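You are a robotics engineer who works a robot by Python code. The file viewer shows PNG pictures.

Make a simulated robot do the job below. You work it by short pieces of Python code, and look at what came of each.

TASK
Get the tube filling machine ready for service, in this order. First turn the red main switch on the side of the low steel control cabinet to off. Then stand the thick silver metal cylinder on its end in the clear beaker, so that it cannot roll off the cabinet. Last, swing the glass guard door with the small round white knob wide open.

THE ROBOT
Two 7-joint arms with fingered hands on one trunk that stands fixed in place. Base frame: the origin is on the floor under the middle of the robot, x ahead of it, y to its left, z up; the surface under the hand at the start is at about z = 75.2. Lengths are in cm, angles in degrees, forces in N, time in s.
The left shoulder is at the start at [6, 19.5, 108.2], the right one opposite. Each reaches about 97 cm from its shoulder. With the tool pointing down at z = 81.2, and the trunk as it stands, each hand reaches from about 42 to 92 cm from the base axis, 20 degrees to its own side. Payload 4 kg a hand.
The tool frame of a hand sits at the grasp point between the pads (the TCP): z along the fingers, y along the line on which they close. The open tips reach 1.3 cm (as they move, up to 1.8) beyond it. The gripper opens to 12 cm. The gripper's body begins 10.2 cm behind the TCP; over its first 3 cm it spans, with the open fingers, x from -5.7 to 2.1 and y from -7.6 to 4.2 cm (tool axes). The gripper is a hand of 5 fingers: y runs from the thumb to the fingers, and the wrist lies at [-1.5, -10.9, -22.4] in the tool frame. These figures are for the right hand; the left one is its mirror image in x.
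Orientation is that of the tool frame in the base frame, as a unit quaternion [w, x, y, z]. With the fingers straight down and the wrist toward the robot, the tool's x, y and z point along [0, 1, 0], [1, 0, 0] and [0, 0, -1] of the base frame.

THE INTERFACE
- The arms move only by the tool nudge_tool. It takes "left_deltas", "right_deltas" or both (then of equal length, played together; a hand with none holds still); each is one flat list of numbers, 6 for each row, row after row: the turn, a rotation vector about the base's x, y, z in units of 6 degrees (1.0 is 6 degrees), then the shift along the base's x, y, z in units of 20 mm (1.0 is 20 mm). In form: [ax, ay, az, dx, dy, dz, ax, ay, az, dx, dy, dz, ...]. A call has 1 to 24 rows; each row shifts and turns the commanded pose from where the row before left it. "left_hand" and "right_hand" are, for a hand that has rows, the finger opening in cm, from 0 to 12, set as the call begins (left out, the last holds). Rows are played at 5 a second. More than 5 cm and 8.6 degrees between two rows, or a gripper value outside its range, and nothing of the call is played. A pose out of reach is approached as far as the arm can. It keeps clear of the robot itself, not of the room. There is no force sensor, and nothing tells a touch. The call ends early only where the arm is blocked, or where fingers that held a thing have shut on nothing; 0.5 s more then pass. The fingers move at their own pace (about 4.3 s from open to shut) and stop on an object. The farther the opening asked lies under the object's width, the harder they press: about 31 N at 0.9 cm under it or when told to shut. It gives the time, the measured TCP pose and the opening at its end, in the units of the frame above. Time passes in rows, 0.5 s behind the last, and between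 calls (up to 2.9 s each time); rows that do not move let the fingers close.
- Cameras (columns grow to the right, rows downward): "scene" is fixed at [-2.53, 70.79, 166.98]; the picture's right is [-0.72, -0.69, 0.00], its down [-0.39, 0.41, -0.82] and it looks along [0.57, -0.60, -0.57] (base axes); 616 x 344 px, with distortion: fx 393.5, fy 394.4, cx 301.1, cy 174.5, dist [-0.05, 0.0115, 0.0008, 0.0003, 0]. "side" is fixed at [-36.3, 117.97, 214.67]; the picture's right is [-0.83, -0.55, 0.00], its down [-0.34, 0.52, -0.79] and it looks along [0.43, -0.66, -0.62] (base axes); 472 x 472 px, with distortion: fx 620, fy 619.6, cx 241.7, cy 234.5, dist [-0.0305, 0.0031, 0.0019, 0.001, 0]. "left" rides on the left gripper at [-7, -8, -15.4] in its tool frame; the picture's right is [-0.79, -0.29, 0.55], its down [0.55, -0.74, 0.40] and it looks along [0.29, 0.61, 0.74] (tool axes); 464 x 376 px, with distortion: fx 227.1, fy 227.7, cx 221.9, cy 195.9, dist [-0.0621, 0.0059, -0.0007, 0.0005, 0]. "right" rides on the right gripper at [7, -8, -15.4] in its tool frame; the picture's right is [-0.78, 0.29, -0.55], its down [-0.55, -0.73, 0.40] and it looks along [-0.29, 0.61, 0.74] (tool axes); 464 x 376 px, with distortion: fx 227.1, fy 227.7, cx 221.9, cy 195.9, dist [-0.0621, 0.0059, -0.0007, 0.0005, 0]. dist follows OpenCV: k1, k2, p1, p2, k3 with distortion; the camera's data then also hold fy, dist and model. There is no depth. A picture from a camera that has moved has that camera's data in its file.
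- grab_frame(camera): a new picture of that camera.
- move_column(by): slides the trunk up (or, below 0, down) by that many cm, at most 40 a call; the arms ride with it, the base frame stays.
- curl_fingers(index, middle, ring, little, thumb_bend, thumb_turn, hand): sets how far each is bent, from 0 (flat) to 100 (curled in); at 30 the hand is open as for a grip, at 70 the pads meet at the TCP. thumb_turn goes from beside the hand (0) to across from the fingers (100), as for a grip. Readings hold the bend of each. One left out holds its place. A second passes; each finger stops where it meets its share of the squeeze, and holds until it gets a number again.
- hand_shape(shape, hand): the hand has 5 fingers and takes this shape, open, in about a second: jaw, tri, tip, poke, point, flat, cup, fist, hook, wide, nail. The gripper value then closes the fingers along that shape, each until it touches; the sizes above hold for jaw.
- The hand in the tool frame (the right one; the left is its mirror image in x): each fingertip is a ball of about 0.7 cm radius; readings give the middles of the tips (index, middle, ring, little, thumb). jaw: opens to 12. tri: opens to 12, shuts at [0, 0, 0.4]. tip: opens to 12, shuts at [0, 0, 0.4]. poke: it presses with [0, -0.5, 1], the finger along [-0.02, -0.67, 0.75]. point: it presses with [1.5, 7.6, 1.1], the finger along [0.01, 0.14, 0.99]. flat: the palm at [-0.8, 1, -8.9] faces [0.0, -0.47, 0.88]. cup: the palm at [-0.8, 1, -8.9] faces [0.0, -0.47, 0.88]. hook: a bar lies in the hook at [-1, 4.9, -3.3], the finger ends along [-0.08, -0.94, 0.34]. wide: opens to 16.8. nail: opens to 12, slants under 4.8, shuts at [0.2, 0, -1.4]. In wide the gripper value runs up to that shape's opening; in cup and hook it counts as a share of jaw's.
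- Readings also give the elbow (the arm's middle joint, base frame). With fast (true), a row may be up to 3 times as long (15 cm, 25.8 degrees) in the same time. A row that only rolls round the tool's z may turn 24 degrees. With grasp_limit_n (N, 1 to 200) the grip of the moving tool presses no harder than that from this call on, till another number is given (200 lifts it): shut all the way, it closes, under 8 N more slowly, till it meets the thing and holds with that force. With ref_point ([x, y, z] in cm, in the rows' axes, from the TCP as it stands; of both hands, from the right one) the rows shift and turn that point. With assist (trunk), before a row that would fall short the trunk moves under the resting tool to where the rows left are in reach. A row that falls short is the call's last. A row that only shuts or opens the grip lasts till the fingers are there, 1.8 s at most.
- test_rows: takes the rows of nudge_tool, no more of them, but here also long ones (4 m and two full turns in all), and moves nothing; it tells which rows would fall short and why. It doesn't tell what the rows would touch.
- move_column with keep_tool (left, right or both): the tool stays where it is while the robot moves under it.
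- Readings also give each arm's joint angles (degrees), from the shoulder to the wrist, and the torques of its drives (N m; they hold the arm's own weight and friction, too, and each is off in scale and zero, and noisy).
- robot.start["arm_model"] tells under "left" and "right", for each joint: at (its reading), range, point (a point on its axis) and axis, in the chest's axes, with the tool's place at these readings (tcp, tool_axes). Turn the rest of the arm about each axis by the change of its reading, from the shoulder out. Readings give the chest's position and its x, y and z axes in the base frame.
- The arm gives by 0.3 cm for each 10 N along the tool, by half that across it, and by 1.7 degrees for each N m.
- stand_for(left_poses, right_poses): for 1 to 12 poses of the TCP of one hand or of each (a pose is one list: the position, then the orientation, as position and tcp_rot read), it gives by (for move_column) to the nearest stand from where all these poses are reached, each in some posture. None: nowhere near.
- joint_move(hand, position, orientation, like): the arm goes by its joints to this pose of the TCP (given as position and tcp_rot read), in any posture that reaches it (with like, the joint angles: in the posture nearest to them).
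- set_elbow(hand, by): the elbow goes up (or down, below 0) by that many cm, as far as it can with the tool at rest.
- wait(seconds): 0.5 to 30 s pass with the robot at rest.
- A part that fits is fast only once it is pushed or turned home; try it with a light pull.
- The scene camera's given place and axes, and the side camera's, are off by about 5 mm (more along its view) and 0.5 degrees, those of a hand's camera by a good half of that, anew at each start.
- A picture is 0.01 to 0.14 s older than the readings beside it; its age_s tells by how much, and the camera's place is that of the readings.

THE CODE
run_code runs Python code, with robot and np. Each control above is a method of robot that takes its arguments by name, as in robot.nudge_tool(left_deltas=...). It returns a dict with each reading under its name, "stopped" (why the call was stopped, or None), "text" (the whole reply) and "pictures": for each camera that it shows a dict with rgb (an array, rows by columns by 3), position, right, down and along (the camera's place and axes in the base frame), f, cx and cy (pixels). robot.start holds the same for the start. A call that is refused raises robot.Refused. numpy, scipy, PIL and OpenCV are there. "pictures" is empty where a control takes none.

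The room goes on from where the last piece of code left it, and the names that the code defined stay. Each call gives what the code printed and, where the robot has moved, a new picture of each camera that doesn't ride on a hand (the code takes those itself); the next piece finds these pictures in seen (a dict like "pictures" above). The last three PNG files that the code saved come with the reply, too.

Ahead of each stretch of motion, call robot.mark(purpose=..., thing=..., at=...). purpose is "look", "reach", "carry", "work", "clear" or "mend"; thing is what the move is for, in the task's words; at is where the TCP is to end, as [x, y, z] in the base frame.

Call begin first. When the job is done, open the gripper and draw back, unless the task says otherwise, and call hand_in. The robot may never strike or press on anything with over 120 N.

Request:
begin()

```text
The code runs in /workdir/runs/start0.
time: 0.0
left_position: [45.04, 19.19, 129.95]
left_tcp_rot: [0.0, 0.707, 0.707, -0.001]
left_gripper_width: 11.97
left_shape: jaw
left_bend: [30.0, 30.0, 30.0, 30.0, 30.0, 97.0]
left_fingertips: [[-0.58, 6.71, 0.52], [1.12, 6.75, 0.5], [2.79, 6.85, -0.06], [4.4, 6.93, -1.88], [0.15, -6.61, 0.22]]
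left_joint angles: [-9.2, -13.9, 21.4, 104.2, -30.9, 66.4, 31.3]
left_joint torques: [-1.67, -5.42, 3.97, -10.63, -1.34, -0.71, -0.05]
left_elbow: [0.7, 31.14, 141.34]
right_position: [57.92, -16.58, 130.88]
right_tcp_rot: [-0.001, 0.707, 0.707, 0.0]
right_gripper_width: 11.98
right_shape: jaw
right_bend: [30.0, 30.0, 30.0, 30.0, 30.0, 97.0]
right_fingertips: [[0.64, 6.68, 0.54], [-1.06, 6.69, 0.53], [-2.73, 6.81, -0.02], [-4.35, 6.86, -1.79], [-0.05, -6.72, 0.16]]
right_joint angles: [-34.5, 7.9, -6.1, 82.1, -34.2, 66.5, 29.1]
right_joint torques: [-4.6, -8.45, 3.35, -9.05, -1.32, -0.86, -0.07]
right_elbow: [13.4, -26.99, 141.96]
trunk travel left (down, up): [-50.4, 8.6]
chest position: [0.17, -0.05, 107.99]
chest axes: [[1.0, 0.0004, -0.0011], [-0.0004, 1.0, -0.0001], [0.0011, 0.0001, 1.0]]
at 0 s; pictures: scene, side
```

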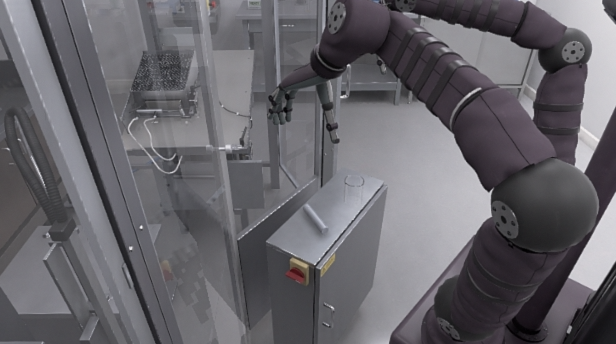

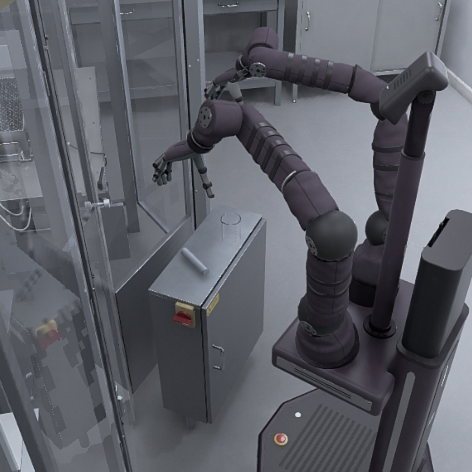

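```python
from PIL import Image
import cv2, json
print(robot.start.keys())
print(robot.start['text'])
print(robot.start['arm_model'])
P={}
for c in ['scene','side','left','right']:
    r=robot.grab_frame(camera=c)
    P[c]=r['pictures'][c]
    print(c,{k:v for k,v in P[c].items() if k!='rgb'})
def save(p,name,s=2,box=None):
    im=Image.fromarray(np.asarray(p['rgb']).astype(np.uint8))
    if box: im=im.crop(box)
    im=im.resize((int(im.width*s),int(im.height*s)),Image.BICUBIC)
    im.save(name)
save(P['scene'],'scene0.png',3);save(P['side'],'side0.png',3);save(P['left'],'left0.png',2.5);save(P['right'],'right0.png',2.5)
```

```text
dict_keys(['stopped', 'text', 'time', 'left_position', 'left_tcp_rot', 'left_gripper_width', 'left_shape', 'left_bend', 'left_fingertips', 'left_joint angles', 'left_joint torques', 'left_elbow', 'right_position', 'right_tcp_rot', 'right_gripper_width', 'right_shape', 'right_bend', 'right_fingertips', 'right_joint angles', 'right_joint torques', 'right_elbow', 'trunk travel left (down, up)', 'chest position', 'chest axes', 'pictures', 'arm_model'])
time: 0.0
left_position: [45.04, 19.19, 129.95]
left_tcp_rot: [0.0, 0.707, 0.707, -0.001]
left_gripper_width: 11.97
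left_shape: jaw
left_bend: [30.0, 30.0, 30.0, 30.0, 30.0, 97.0]
left_fingertips: [[-0.58, 6.71, 0.52], [1.12, 6.75, 0.5], [2.79, 6.85, -0.06], [4.4, 6.93, -1.88], [0.15, -6.61, 0.22]]
left_joint angles: [-9.2, -13.9, 21.4, 104.2, -30.9, 66.4, 31.3]
left_joint torques: [-1.67, -5.42, 3.97, -10.63, -1.34, -0.71, -0.05]
left_elbow: [0.7, 31.14, 141.34]
right_position: [57.92, -16.58, 130.88]
right_tcp_rot: [-0.001, 0.707, 0.707, 0.0]
right_gripper_width: 11.98
right_shape: jaw
right_bend: [30.0, 30.0, 30.0, 30.0, 30.0, 97.0]
right_fingertips: [[0.64, 6.68, 0.54], [-1.06, 6.69, 0.53], [-2.73, 6.81, -0.02], [-4.35, 6.86, -1.79], [-0.05, -6.72, 0.16]]
right_joint angles: [-34.5, 7.9, -6.1, 82.1, -34.2, 66.5, 29.1]
right_joint torques: [-4.6, -8.45, 3.35, -9.05, -1.32, -0.86, -0.07]
right_elbow: [13.4, -26.99, 141.96]
trunk travel left (down, up): [-50.4, 8.6]
chest position: [0.17, -0.05, 107.99]
chest axes: [[1.0, 0.0004, -0.0011], [-0.0004, 1.0, -0.0001], [0.0011, 0.0001, 1.0]]
{'left': {'at': [-9.24, -13.9, 21.37, 104.19, -30.9, 66.36, 31.29], 'range': [[-129.0, 129.0], [-84.0, 118.0], [-147.0, 147.0], [2.0, 147.0], [-164.0, 164.0], [-115.0, 115.0], [-172.0, 172.0]], 'point': [[5.9, 13.75, -15.58], [5.89, 19.45, 0.04], [3.37, 23.35, 9.53], [0.64, 30.95, 33.14], [10.34, 26.55, 38.49], [33.87, 20.65, 44.19], [38.09, 20.64, 38.6]], 'axis': [[-0.001, 0.3428, 0.9394], [0.1609, 0.9272, -0.3382], [0.238, -0.369, -0.8985], [0.4989, 0.8401, -0.2129], [-0.8663, 0.4758, -0.1521], [0.4144, 0.8546, 0.3131], [-0.603, 0.0001, 0.7978]], 'slides': [False, False, False, False, False, False, False], 'tcp': [44.76, 19.14, 21.83], 'tool_axes': [[0.0001, 1.0, -0.0001], [1.0, -0.0001, 0.0014], [0.0014, -0.0001, -1.0]]}, 'right': {'at': [-34.45, 7.9, -6.12, 82.09, -34.23, 66.5, 29.09], 'range': [[-129.0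, 129.0], [-84.0, 118.0], [-147.0, 147.0], [2.0, 147.0], [-164.0, 164.0], [-115.0, 115.0], [-172.0, 172.0]], 'point': [[5.9, -13.78, -15.58], [5.89, -19.48, 0.03], [7.07, -22.3, 10.15], [13.13, -27.04, 33.88], [23.05, -23.24, 39.3], [46.73, -18.17, 45.17], [50.95, -18.17, 39.59]], 'axis': [[0.001, 0.343, -0.9393], [-0.5661, 0.7745, 0.2823], [0.1123, -0.2667, 0.9572], [-0.4757, 0.8313, 0.2875], [0.8796, 0.4462, 0.165], [-0.3883, 0.8737, -0.293], [0.6028, 0.0004, -0.7979]], 'slides': [False, False, False, False, False, False, False], 'tcp': [57.61, -16.66, 22.82], 'tool_axes': [[-0.0004, 1.0, 0.0001], [1.0, 0.0004, 0.0012], [0.0012, 0.0001, -1.0]]}}
scene {'position': array([ -2.53,  70.79, 166.98]), 'right': array([-0.7248, -0.689 ,  0.    ]), 'down': array([-0.3922,  0.4126, -0.8221]), 'along': array([ 0.5664, -0.5959, -0.5693]), 'f': 393.5, 'cx': 301.1, 'cy': 174.5, 'fy': 394.4, 'dist': array([-0.05  ,  0.0115,  0.0008,  0.0003,  0.    ]), 'model': 'radial', 'age_s': 0.079}
side {'position': array([-36.3 , 117.97, 214.67]), 'right': array([-0.8339, -0.5519,  0.    ]), 'down': array([-0.3416,  0.5161, -0.7855]), 'along': array([ 0.4335, -0.655 , -0.6189]), 'f': 620.0, 'cx': 241.7, 'cy': 234.5, 'fy': 619.6, 'dist': array([-0.0305,  0.0031,  0.0019,  0.001 ,  0.    ]), 'model': 'radial', 'age_s': 0.074}
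left {'position': array([ 36.95,  12.11, 145.24]), 'right': array([-0.2902, -0.7857, -0.5463]), 'down': array([-0.7356,  0.5483, -0.3978]), 'along': array([ 0.6121,  0.2865, -0.7371]), 'f': 227.1, 'cx': 221.9, 'cy': 195.9, 'fy': 227.7, 'dist': array([-0.0621,  0.0059, -0.0007,  0.0005,  0.    ]), 'model': 'radial', 'age_s': 0.049}
right {'position': array([ 49.91,  -9.58, 146.42]), 'right': array([ 0.2932, -0.7854,  0.5452]), 'down': array([-0.7337, -0.5504, -0.3984]), 'along': array([ 0.6129, -0.2832, -0.7377]), 'f': 227.1, 'cx': 221.9, 'cy': 195.9, 'fy': 227.7, 'dist': array([-0.0621,  0.0059, -0.0007,  0.0005,  0.    ]), 'model': 'radial', 'age_s': 0.045}
at 0 s; pictures: side0.png, left0.png, right0.png
```

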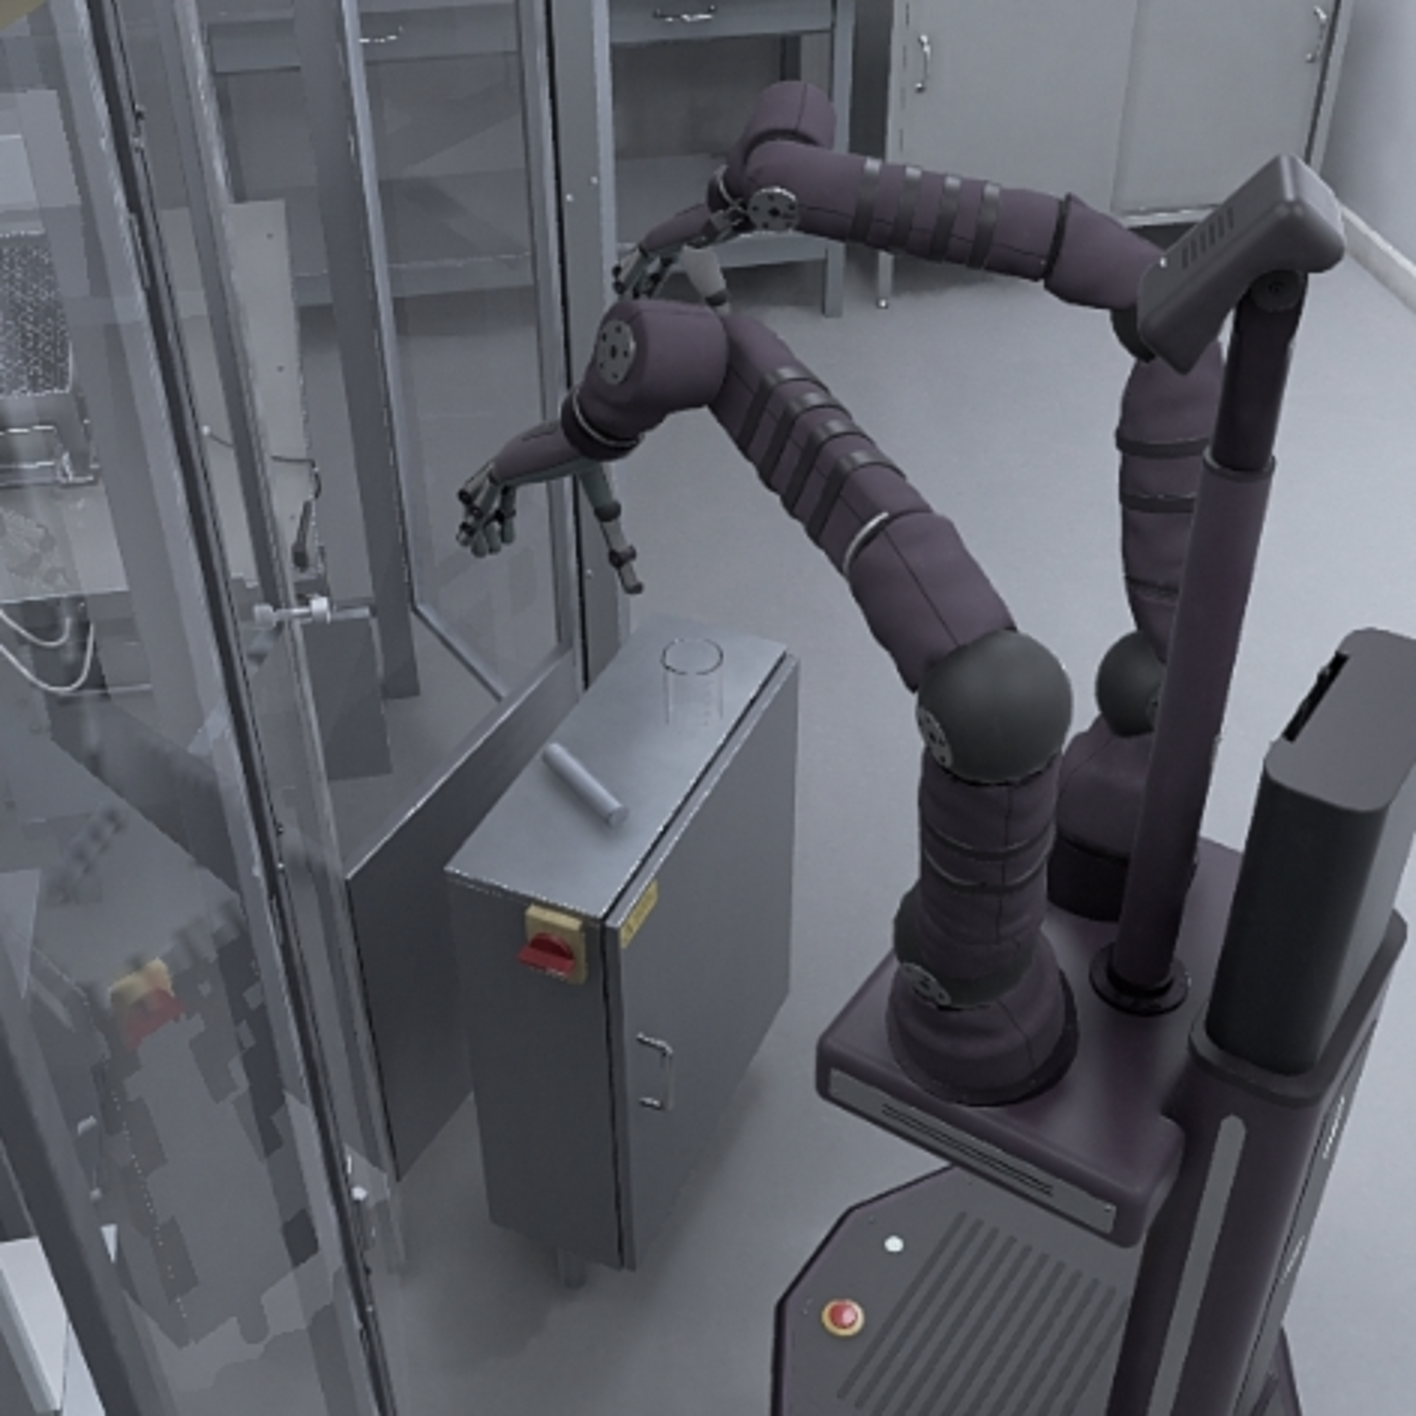

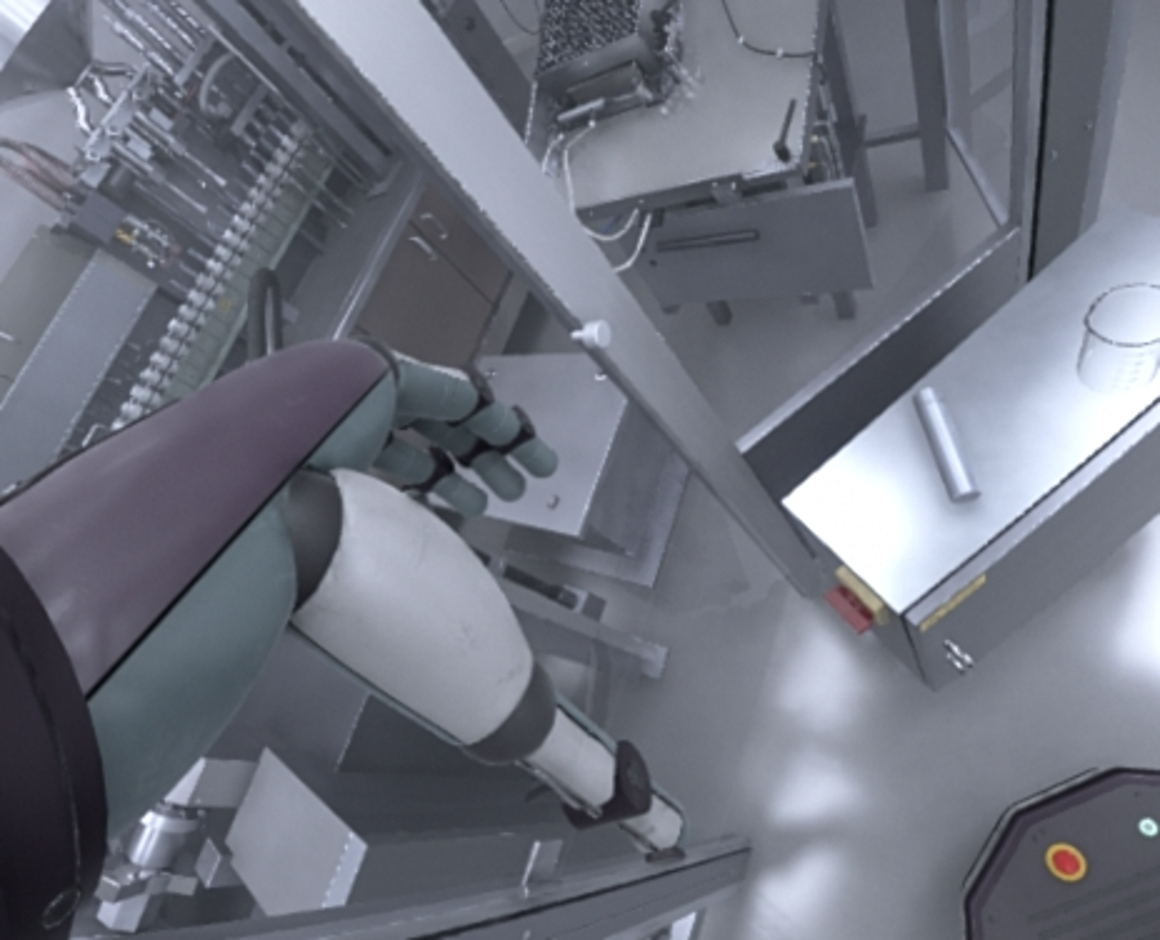

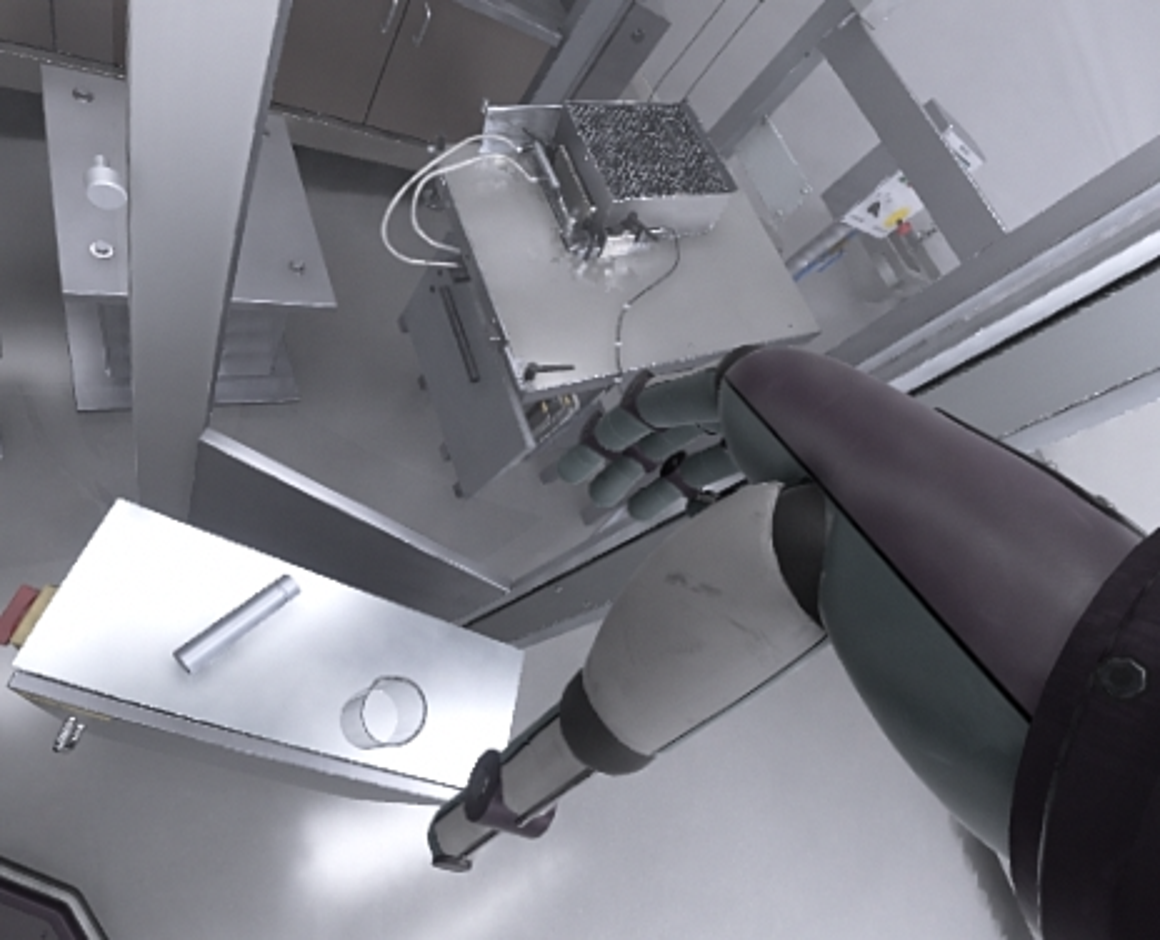

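View /workdir/runs/start0/scene0.png

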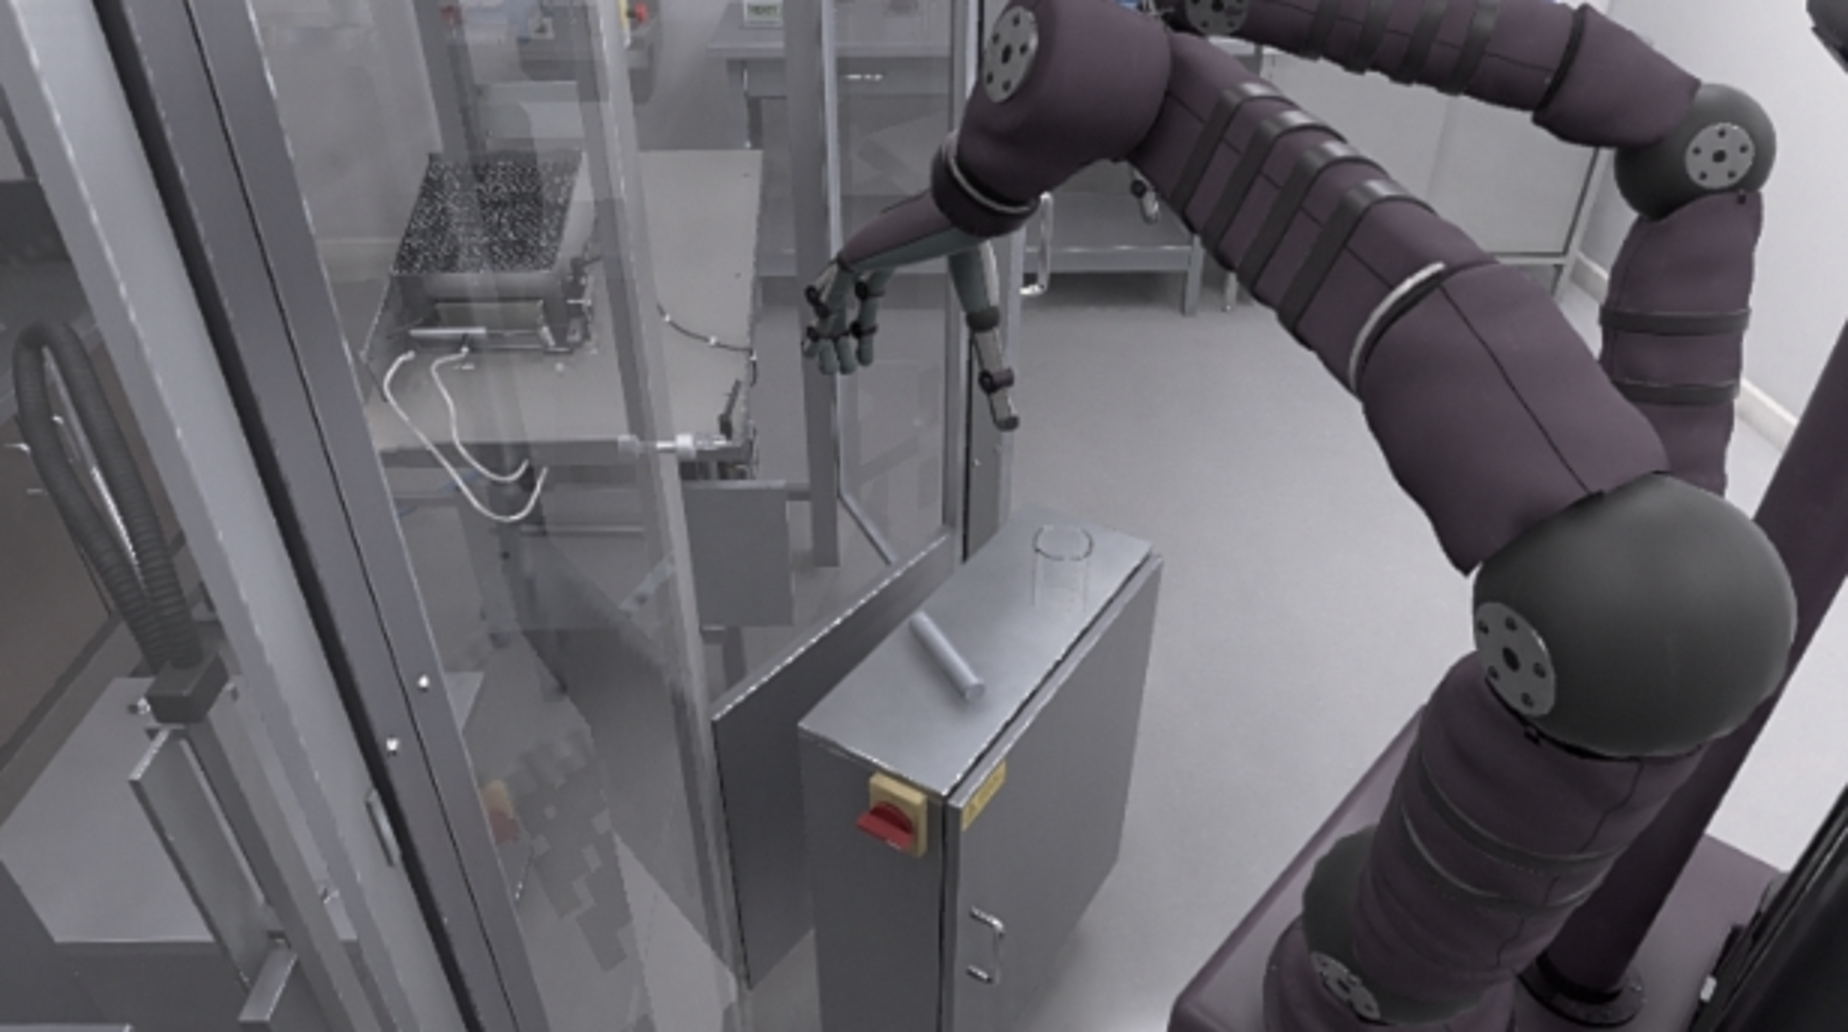

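```python
from scipy.spatial.transform import Rotation as Rot
from PIL import ImageDraw
def K(p): return np.array([[p['f'],0,p['cx']],[0,p.get('fy',p['f']),p['cy']],[0,0,1.]])
def ray(p,uv):
    x,y=cv2.undistortPoints(np.array([[uv]],float),K(p),np.array(p['dist'],float))[0,0]
    d=x*np.array(p['right'])+y*np.array(p['down'])+np.array(p['along'])
    return np.array(p['position'],float),d/np.linalg.norm(d)
def proj(p,X):
    X=np.atleast_2d(np.array(X,float))-np.array(p['position'])
    R=np.array([p['right'],p['down'],p['along']])
    uv,_=cv2.projectPoints(X@R.T,np.zeros(3),np.zeros(3),K(p),np.array(p['dist'],float))
    return uv[:,0]
def tri(obs):
    A=np.zeros((3,3));b=np.zeros(3)
    for p,uv in obs:
        o,d=ray(p,uv);M=np.eye(3)-np.outer(d,d);A+=M;b+=M@o
    X=np.linalg.solve(A,b)
    return X,[np.round(proj(p,X)[0]-uv,1) for p,uv in obs]
def onplane(p,uv,pt,n=(0,0,1)):
    o,d=ray(p,uv);n=np.array(n,float)
    if np.isscalar(pt): pt=[0,0,pt]
    return o+d*((np.array(pt)-o)@n)/(d@n)
def crop(p,box,s,marks=None,step=10,enh=False):
    a=np.asarray(p['rgb']).astype(np.uint8)
    im=Image.fromarray(a).crop(box)
    if enh:
        b=np.asarray(im).astype(float);lo,hi=np.percentile(b,0.5),np.percentile(b,99.7)
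        im=Image.fromarray(np.clip((b-lo)/(hi-lo)*255,0,255).astype(np.uint8))
    im=im.resize((im.width*s,im.height*s),Image.BICUBIC)
    d=ImageDraw.Draw(im)
    for u in range((box[0]//step+1)*step,box[2],step):
        x=(u-box[0]+.5)*s; d.line([x,0,x,6],fill=(255,255,0)); d.text((x-8,7),str(u),fill=(255,255,0))
    for v in range((box[1]//step+1)*step,box[3],step):
        y=(v-box[1]+.5)*s; d.line([0,y,6,y],fill=(255,255,0)); d.text((8,y-5),str(v),fill=(255,255,0))
    if marks is not None:
        for u,v in marks:
            x=(u-box[0]+.5)*s;y=(v-box[1]+.5)*s; d.ellipse([x-1.5,y-1.5,x+1.5,y+1.5],fill=(0,255,0))
    return im
def cat(ims,name):
    W=sum(i.width for i in ims);H=max(i.height for i in ims)
    o=Image.new('RGB',(W,H));x=0
    for i in ims:o.paste(i,(x,0));x+=i.width
    o.save(name)
def avg(c,n=8):
    ps=[robot.grab_frame(camera=c)['pictures'][c] for i in range(n)]
    p=dict(ps[-1]);p['rgb']=np.mean([np.asarray(q['rgb']).astype(float) for q in ps],0).round();return p
P={c:avg(c,4) for c in ['scene','side','left','right']}
P0=P
cat([crop(P['scene'],(275,250,325,295),16),crop(P['side'],(160,290,210,335),16)],'a.png')
cat([crop(P['left'],(320,215,370,265),16),crop(P['right'],(0,220,50,270),16)],'b.png')
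```

```text
at 0 s; pictures: a.png, b.png
```

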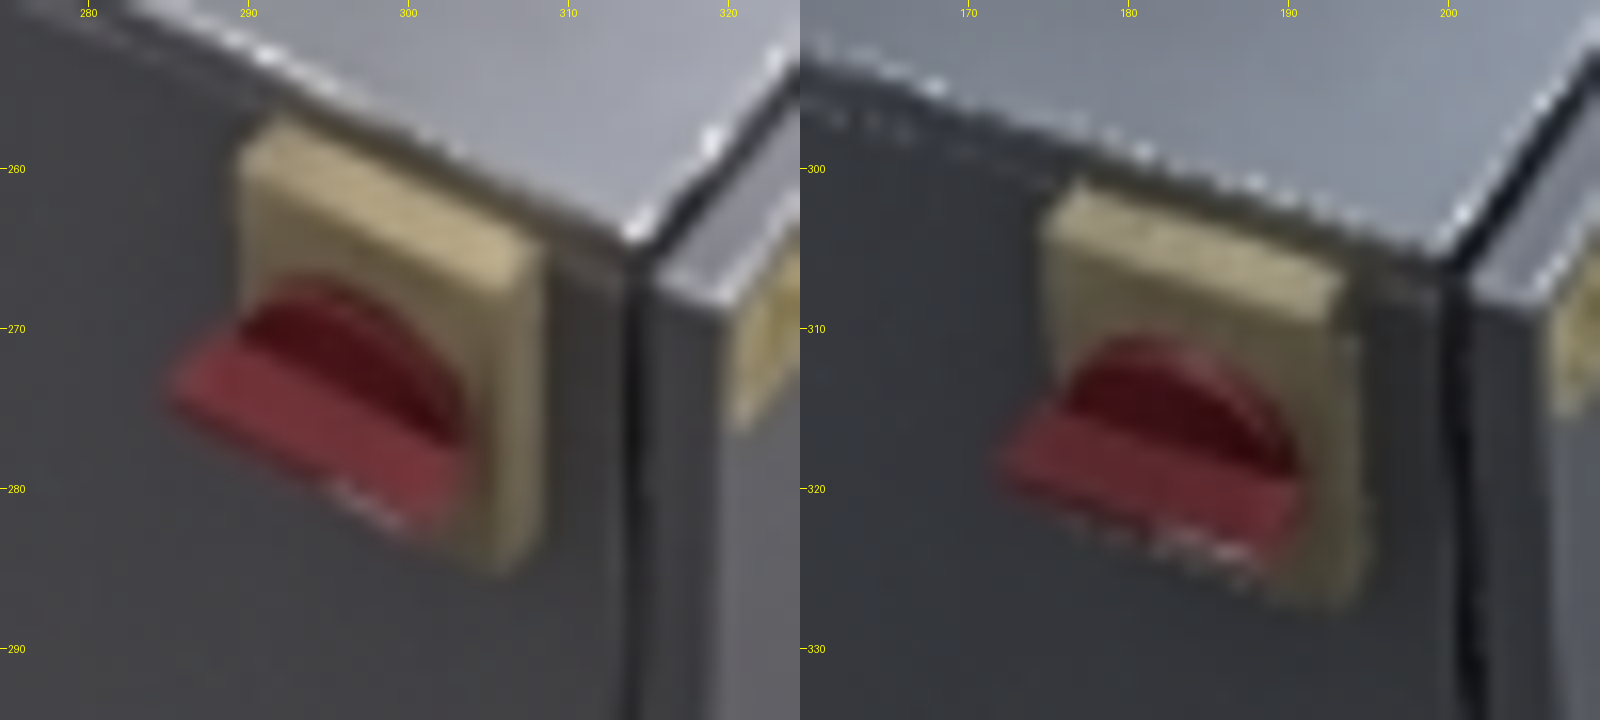

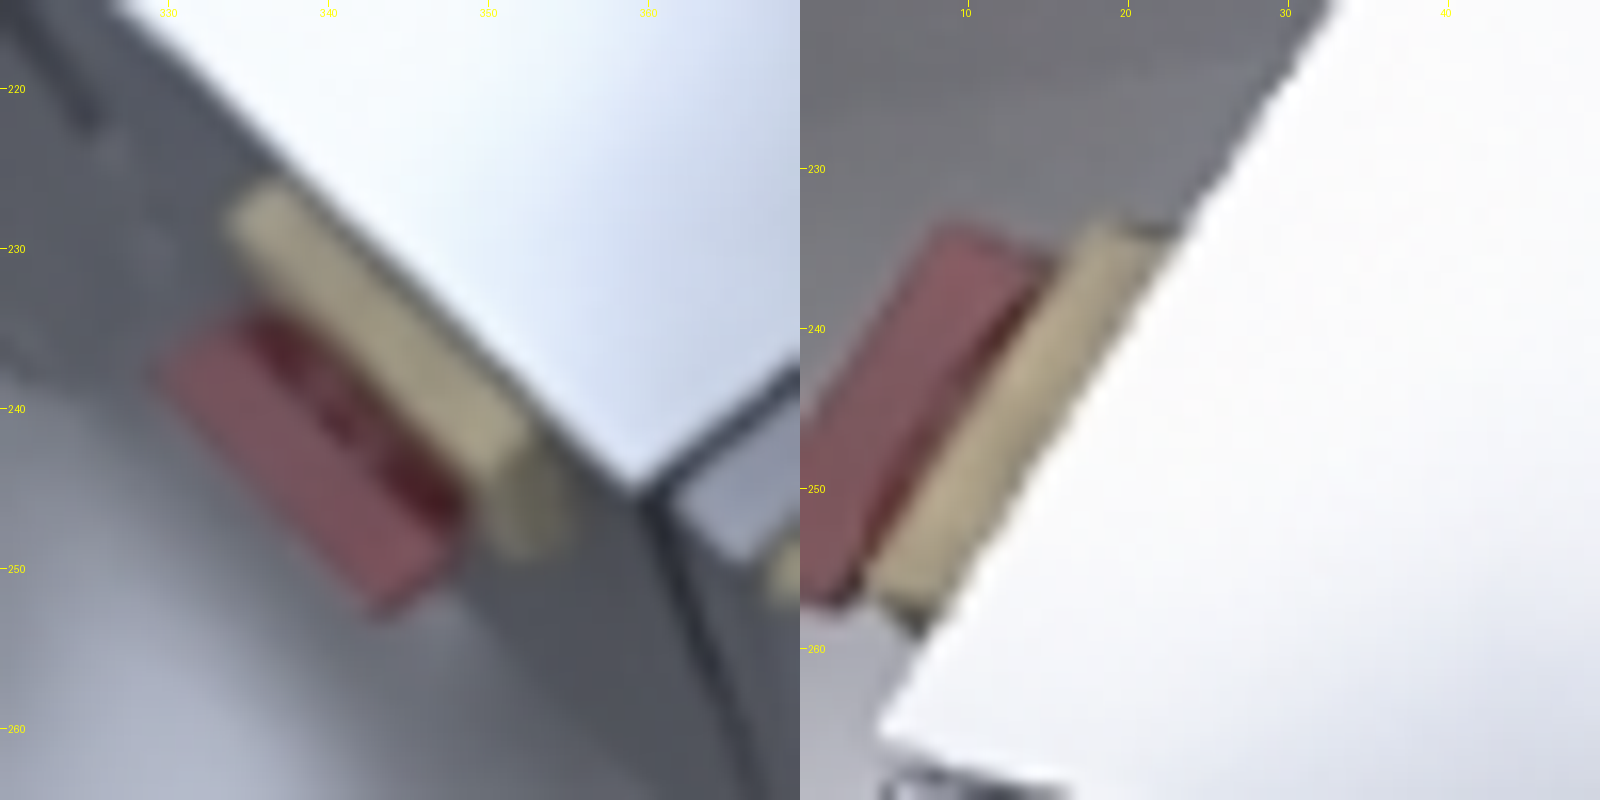

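```python
cat([crop(P['scene'],(260,160,395,275),6),crop(P['side'],(140,195,275,315),6)],'a.png')
cat([crop(P['left'],(305,75,464,260),5),crop(P['right'],(0,190,215,330),5)],'b.png')
cat([crop(P['scene'],(200,130,250,170),10),crop(P['side'],(78,185,128,225),10),crop(P['left'],(215,115,255,155),10),crop(P['right'],(22,52,62,92),10)],'c.png')
```

```text
at 0 s; pictures: a.png, b.png, c.png
```

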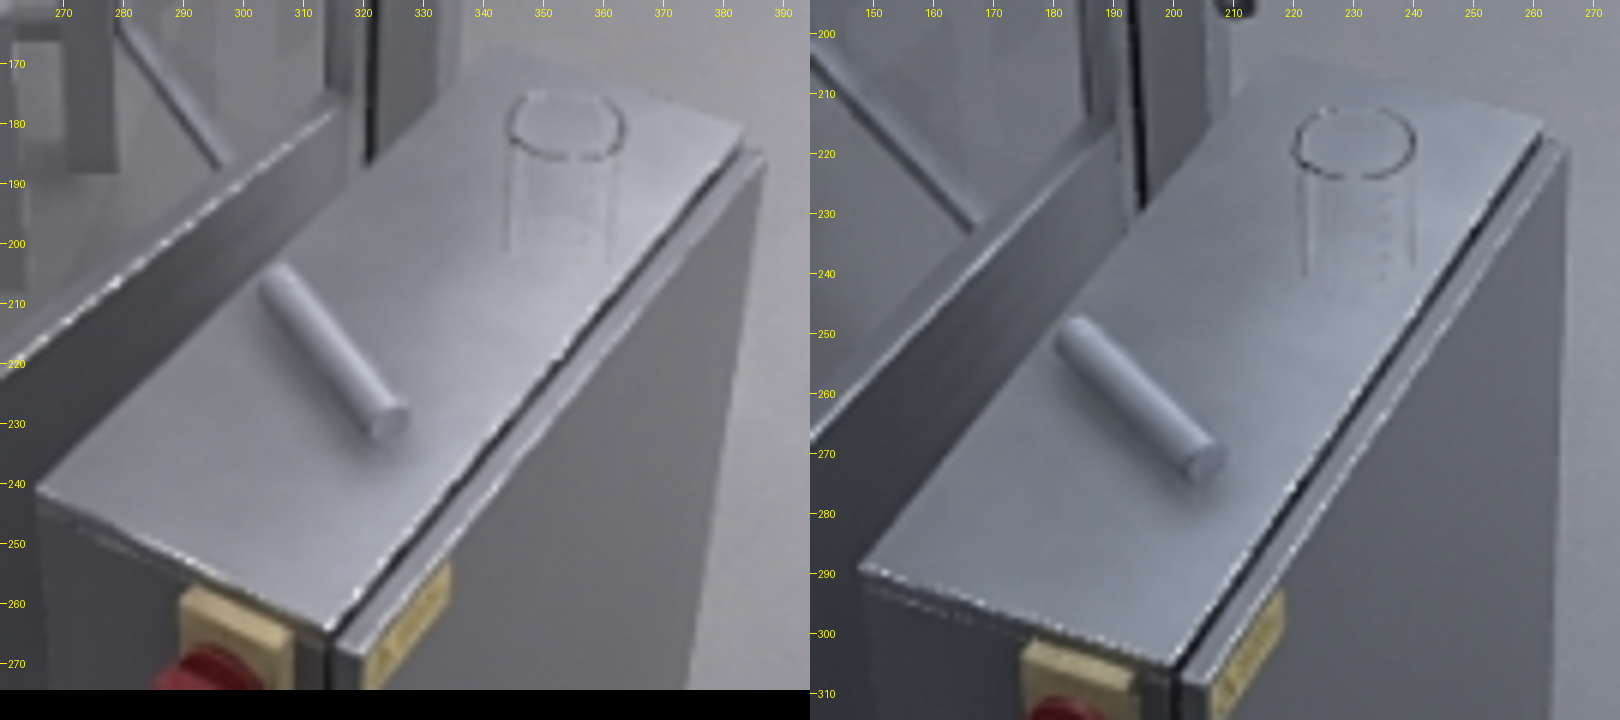

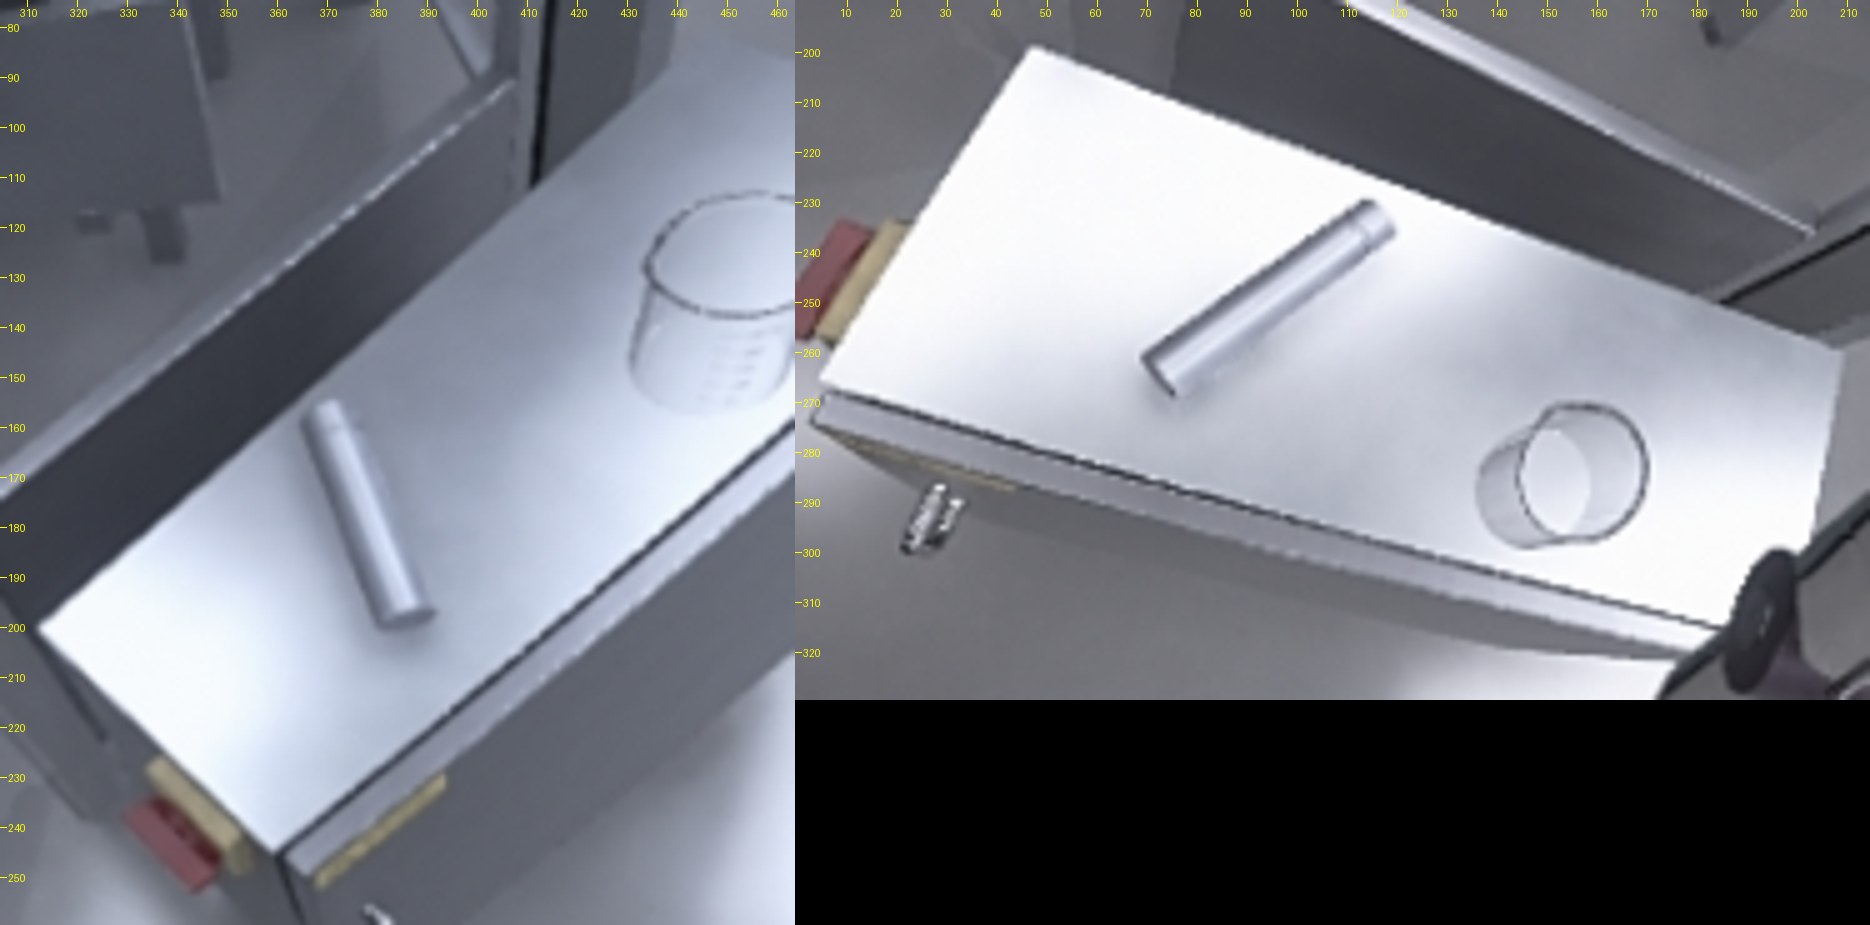

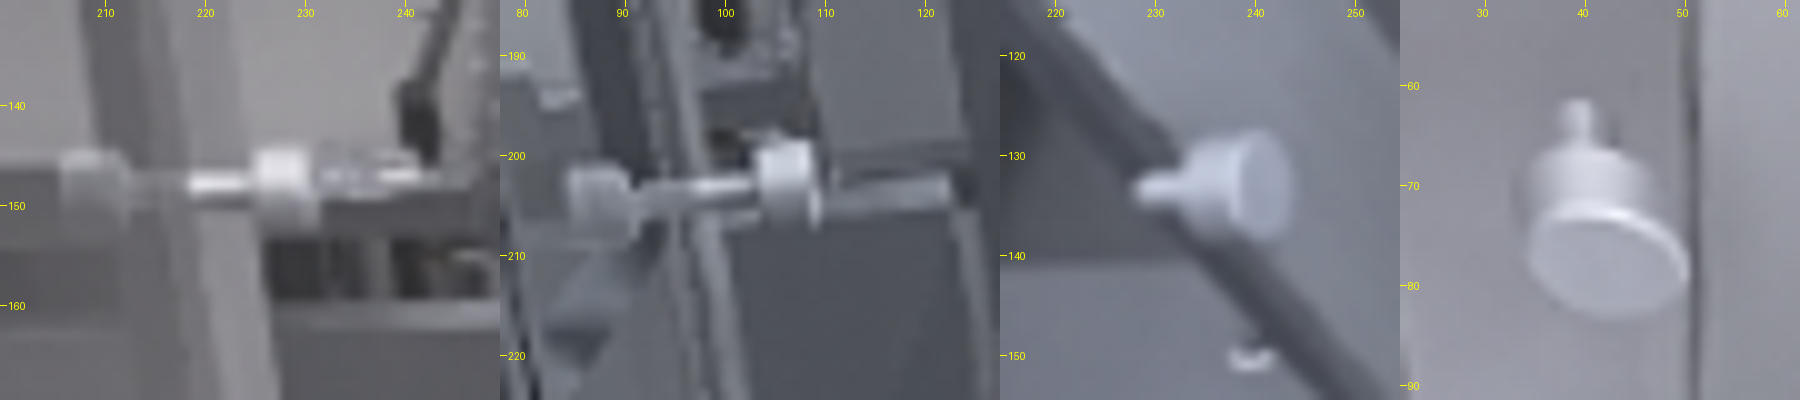

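```python
np.set_printoptions(precision=2,suppress=True,linewidth=160)
pts={
'cabFL':dict(scene=(265.5,240.8),side=(147.5,288.8),left=(311.5,200),right=(47,198.3)),
'cabNL':dict(scene=(314.2,264.8),side=(200,305.6),left=(359.3,245.3),right=(4.3,265.6)),
'cabNR':dict(scene=(383.3,180.3),side=(261.7,214.5)),
'cylnear':dict(scene=(324.5,230),side=(205.5,271.7),left=(386,198),right=(72.3,265)),
'cylfar':dict(scene=(305.5,206.3),side=(183.5,250),left=(368.3,156.5),right=(116.7,232.7)),
'rim':dict(scene=(353.7,180.2),side=(230.2,218.2),left=(453,125.3),right=(157,284)),
'plateTF':dict(scene=(289.3,259.8),side=(174.6,303.8),left=(333.5,228.3),right=(17.8,233.3)),
'plateTN':dict(scene=(306,267.8),side=(192,309.5),left=(349.8,244.6),right=(3.5,255.8)),
'hF':dict(scene=(285,273.3),side=(172,318),left=(329,237.8),right=(8.7,233)),
'hN':dict(scene=(300.8,281.3),side=(188.7,323.5),left=(343.5,252.8)),
'knobface':dict(scene=(230.7,148),side=(108.8,202.7),left=(240.6,133),right=(42.3,77.8)),
'knobroot':dict(scene=(218.5,148),side=(97,203.3),left=(228.5,133.3),right=(39.2,62.5)),
}
X={}
for k,v in pts.items():
    X[k],e=tri([(P[c],uv) for c,uv in v.items()]);print(k,X[k],e)
    if 'right' in v: print('    hands', tri([(P[c],v[c]) for c in ['left','right']])[0])
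print(onplane(P['right'],(209,259.7),75.2))
print(onplane(P['right'],(147,287),75.2),onplane(P['left'],(446,146),75.2))
```

```text
cabFL [71.89 10.77 74.82] [array([-2.3, -0.4]), array([-0.2, -0.9]), array([1.1, 0.8]), array([-0.3,  1.8])]
    hands [72.23 10.94 75.09]
cabNL [53.05  7.29 74.5 ] [array([-1.9,  0.2]), array([-0.3, -0.8]), array([0.5, 0.5]), array([-0. ,  2.4])]
    hands [53.3   7.44 74.9 ]
cabNR [ 55.4  -33.31  84.49] [array([0.2, 0.2]), array([-0.2, -0.2])]
cylnear [59.94 -5.43 76.21] [array([-1.9,  0. ]), array([ 0. , -0.9]), array([0.3, 1.2]), array([0.6, 1.8])]
    hands [59.96 -5.2  77.48]
cylfar [ 73.04 -10.06  76.5 ] [array([-1.8, -0.3]), array([-0.5, -0.9]), array([1.6, 1.4]), array([0.2, 1.1])]
    hands [73.07 -9.76 77.51]
rim [ 63.86 -25.93  84.25] [array([-1.4,  0. ]), array([-0.2, -0.8]), array([0.7, 1.7]), array([0.7, 1.2])]
    hands [ 63.7  -25.26  85.67]
plateTF [60.94 10.34 73.44] [array([-1.8, -0.2]), array([-0.1, -0.6]), array([0.5, 0.8]), array([0.2, 1.7])]
    hands [61.07 10.4  74.13]
plateTN [54.8   9.19 73.34] [array([-2.1,  0.1]), array([-0.1, -0.7]), array([0.2, 0.2]), array([-0.3,  2.6])]
    hands [55.07  9.35 73.53]
hF [60.36 13.01 69.66] [array([-2., -0.]), array([-0.4, -0.9]), array([0.3, 0.6]), array([0. , 2.4])]
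    hands [60.58 13.11 70.28]
hN [54.35 11.7  69.36] [array([-1.3,  0.5]), array([ 0.2, -0.7]), array([1.1, 0.5])]
knobface [ 78.18  15.56 109.97] [array([-1.9, -0.3]), array([ 0.2, -1.2]), array([1.2, 0.4]), array([-1.2,  1.8])]
    hands [ 78.71  15.78 109.86]
knobroot [ 80.47  18.04 110.22] [array([-1.8, -0.6]), array([ 0.2, -0.9]), array([1.1, 0.5]), array([-1. ,  1.6])]
    hands [ 80.91  18.22 110.19]
[ 81.38 -41.38  75.2 ]
[ 64.07 -25.6   75.2 ] [ 64.41 -26.26  75.2 ]
at 0 s; pictures: none, as the robot has not moved
```

```python
crop(P['scene'],(0,0,300,344),5,enh=True,step=20).save('a.png')
crop(P['side'],(0,0,200,472),4,enh=True,step=20).save('b.png')
crop(P['left'],(60,100,380,376),5,enh=True,step=20).save('c.png')
```

```text
at 0 s; pictures: a.png, b.png, c.png
```

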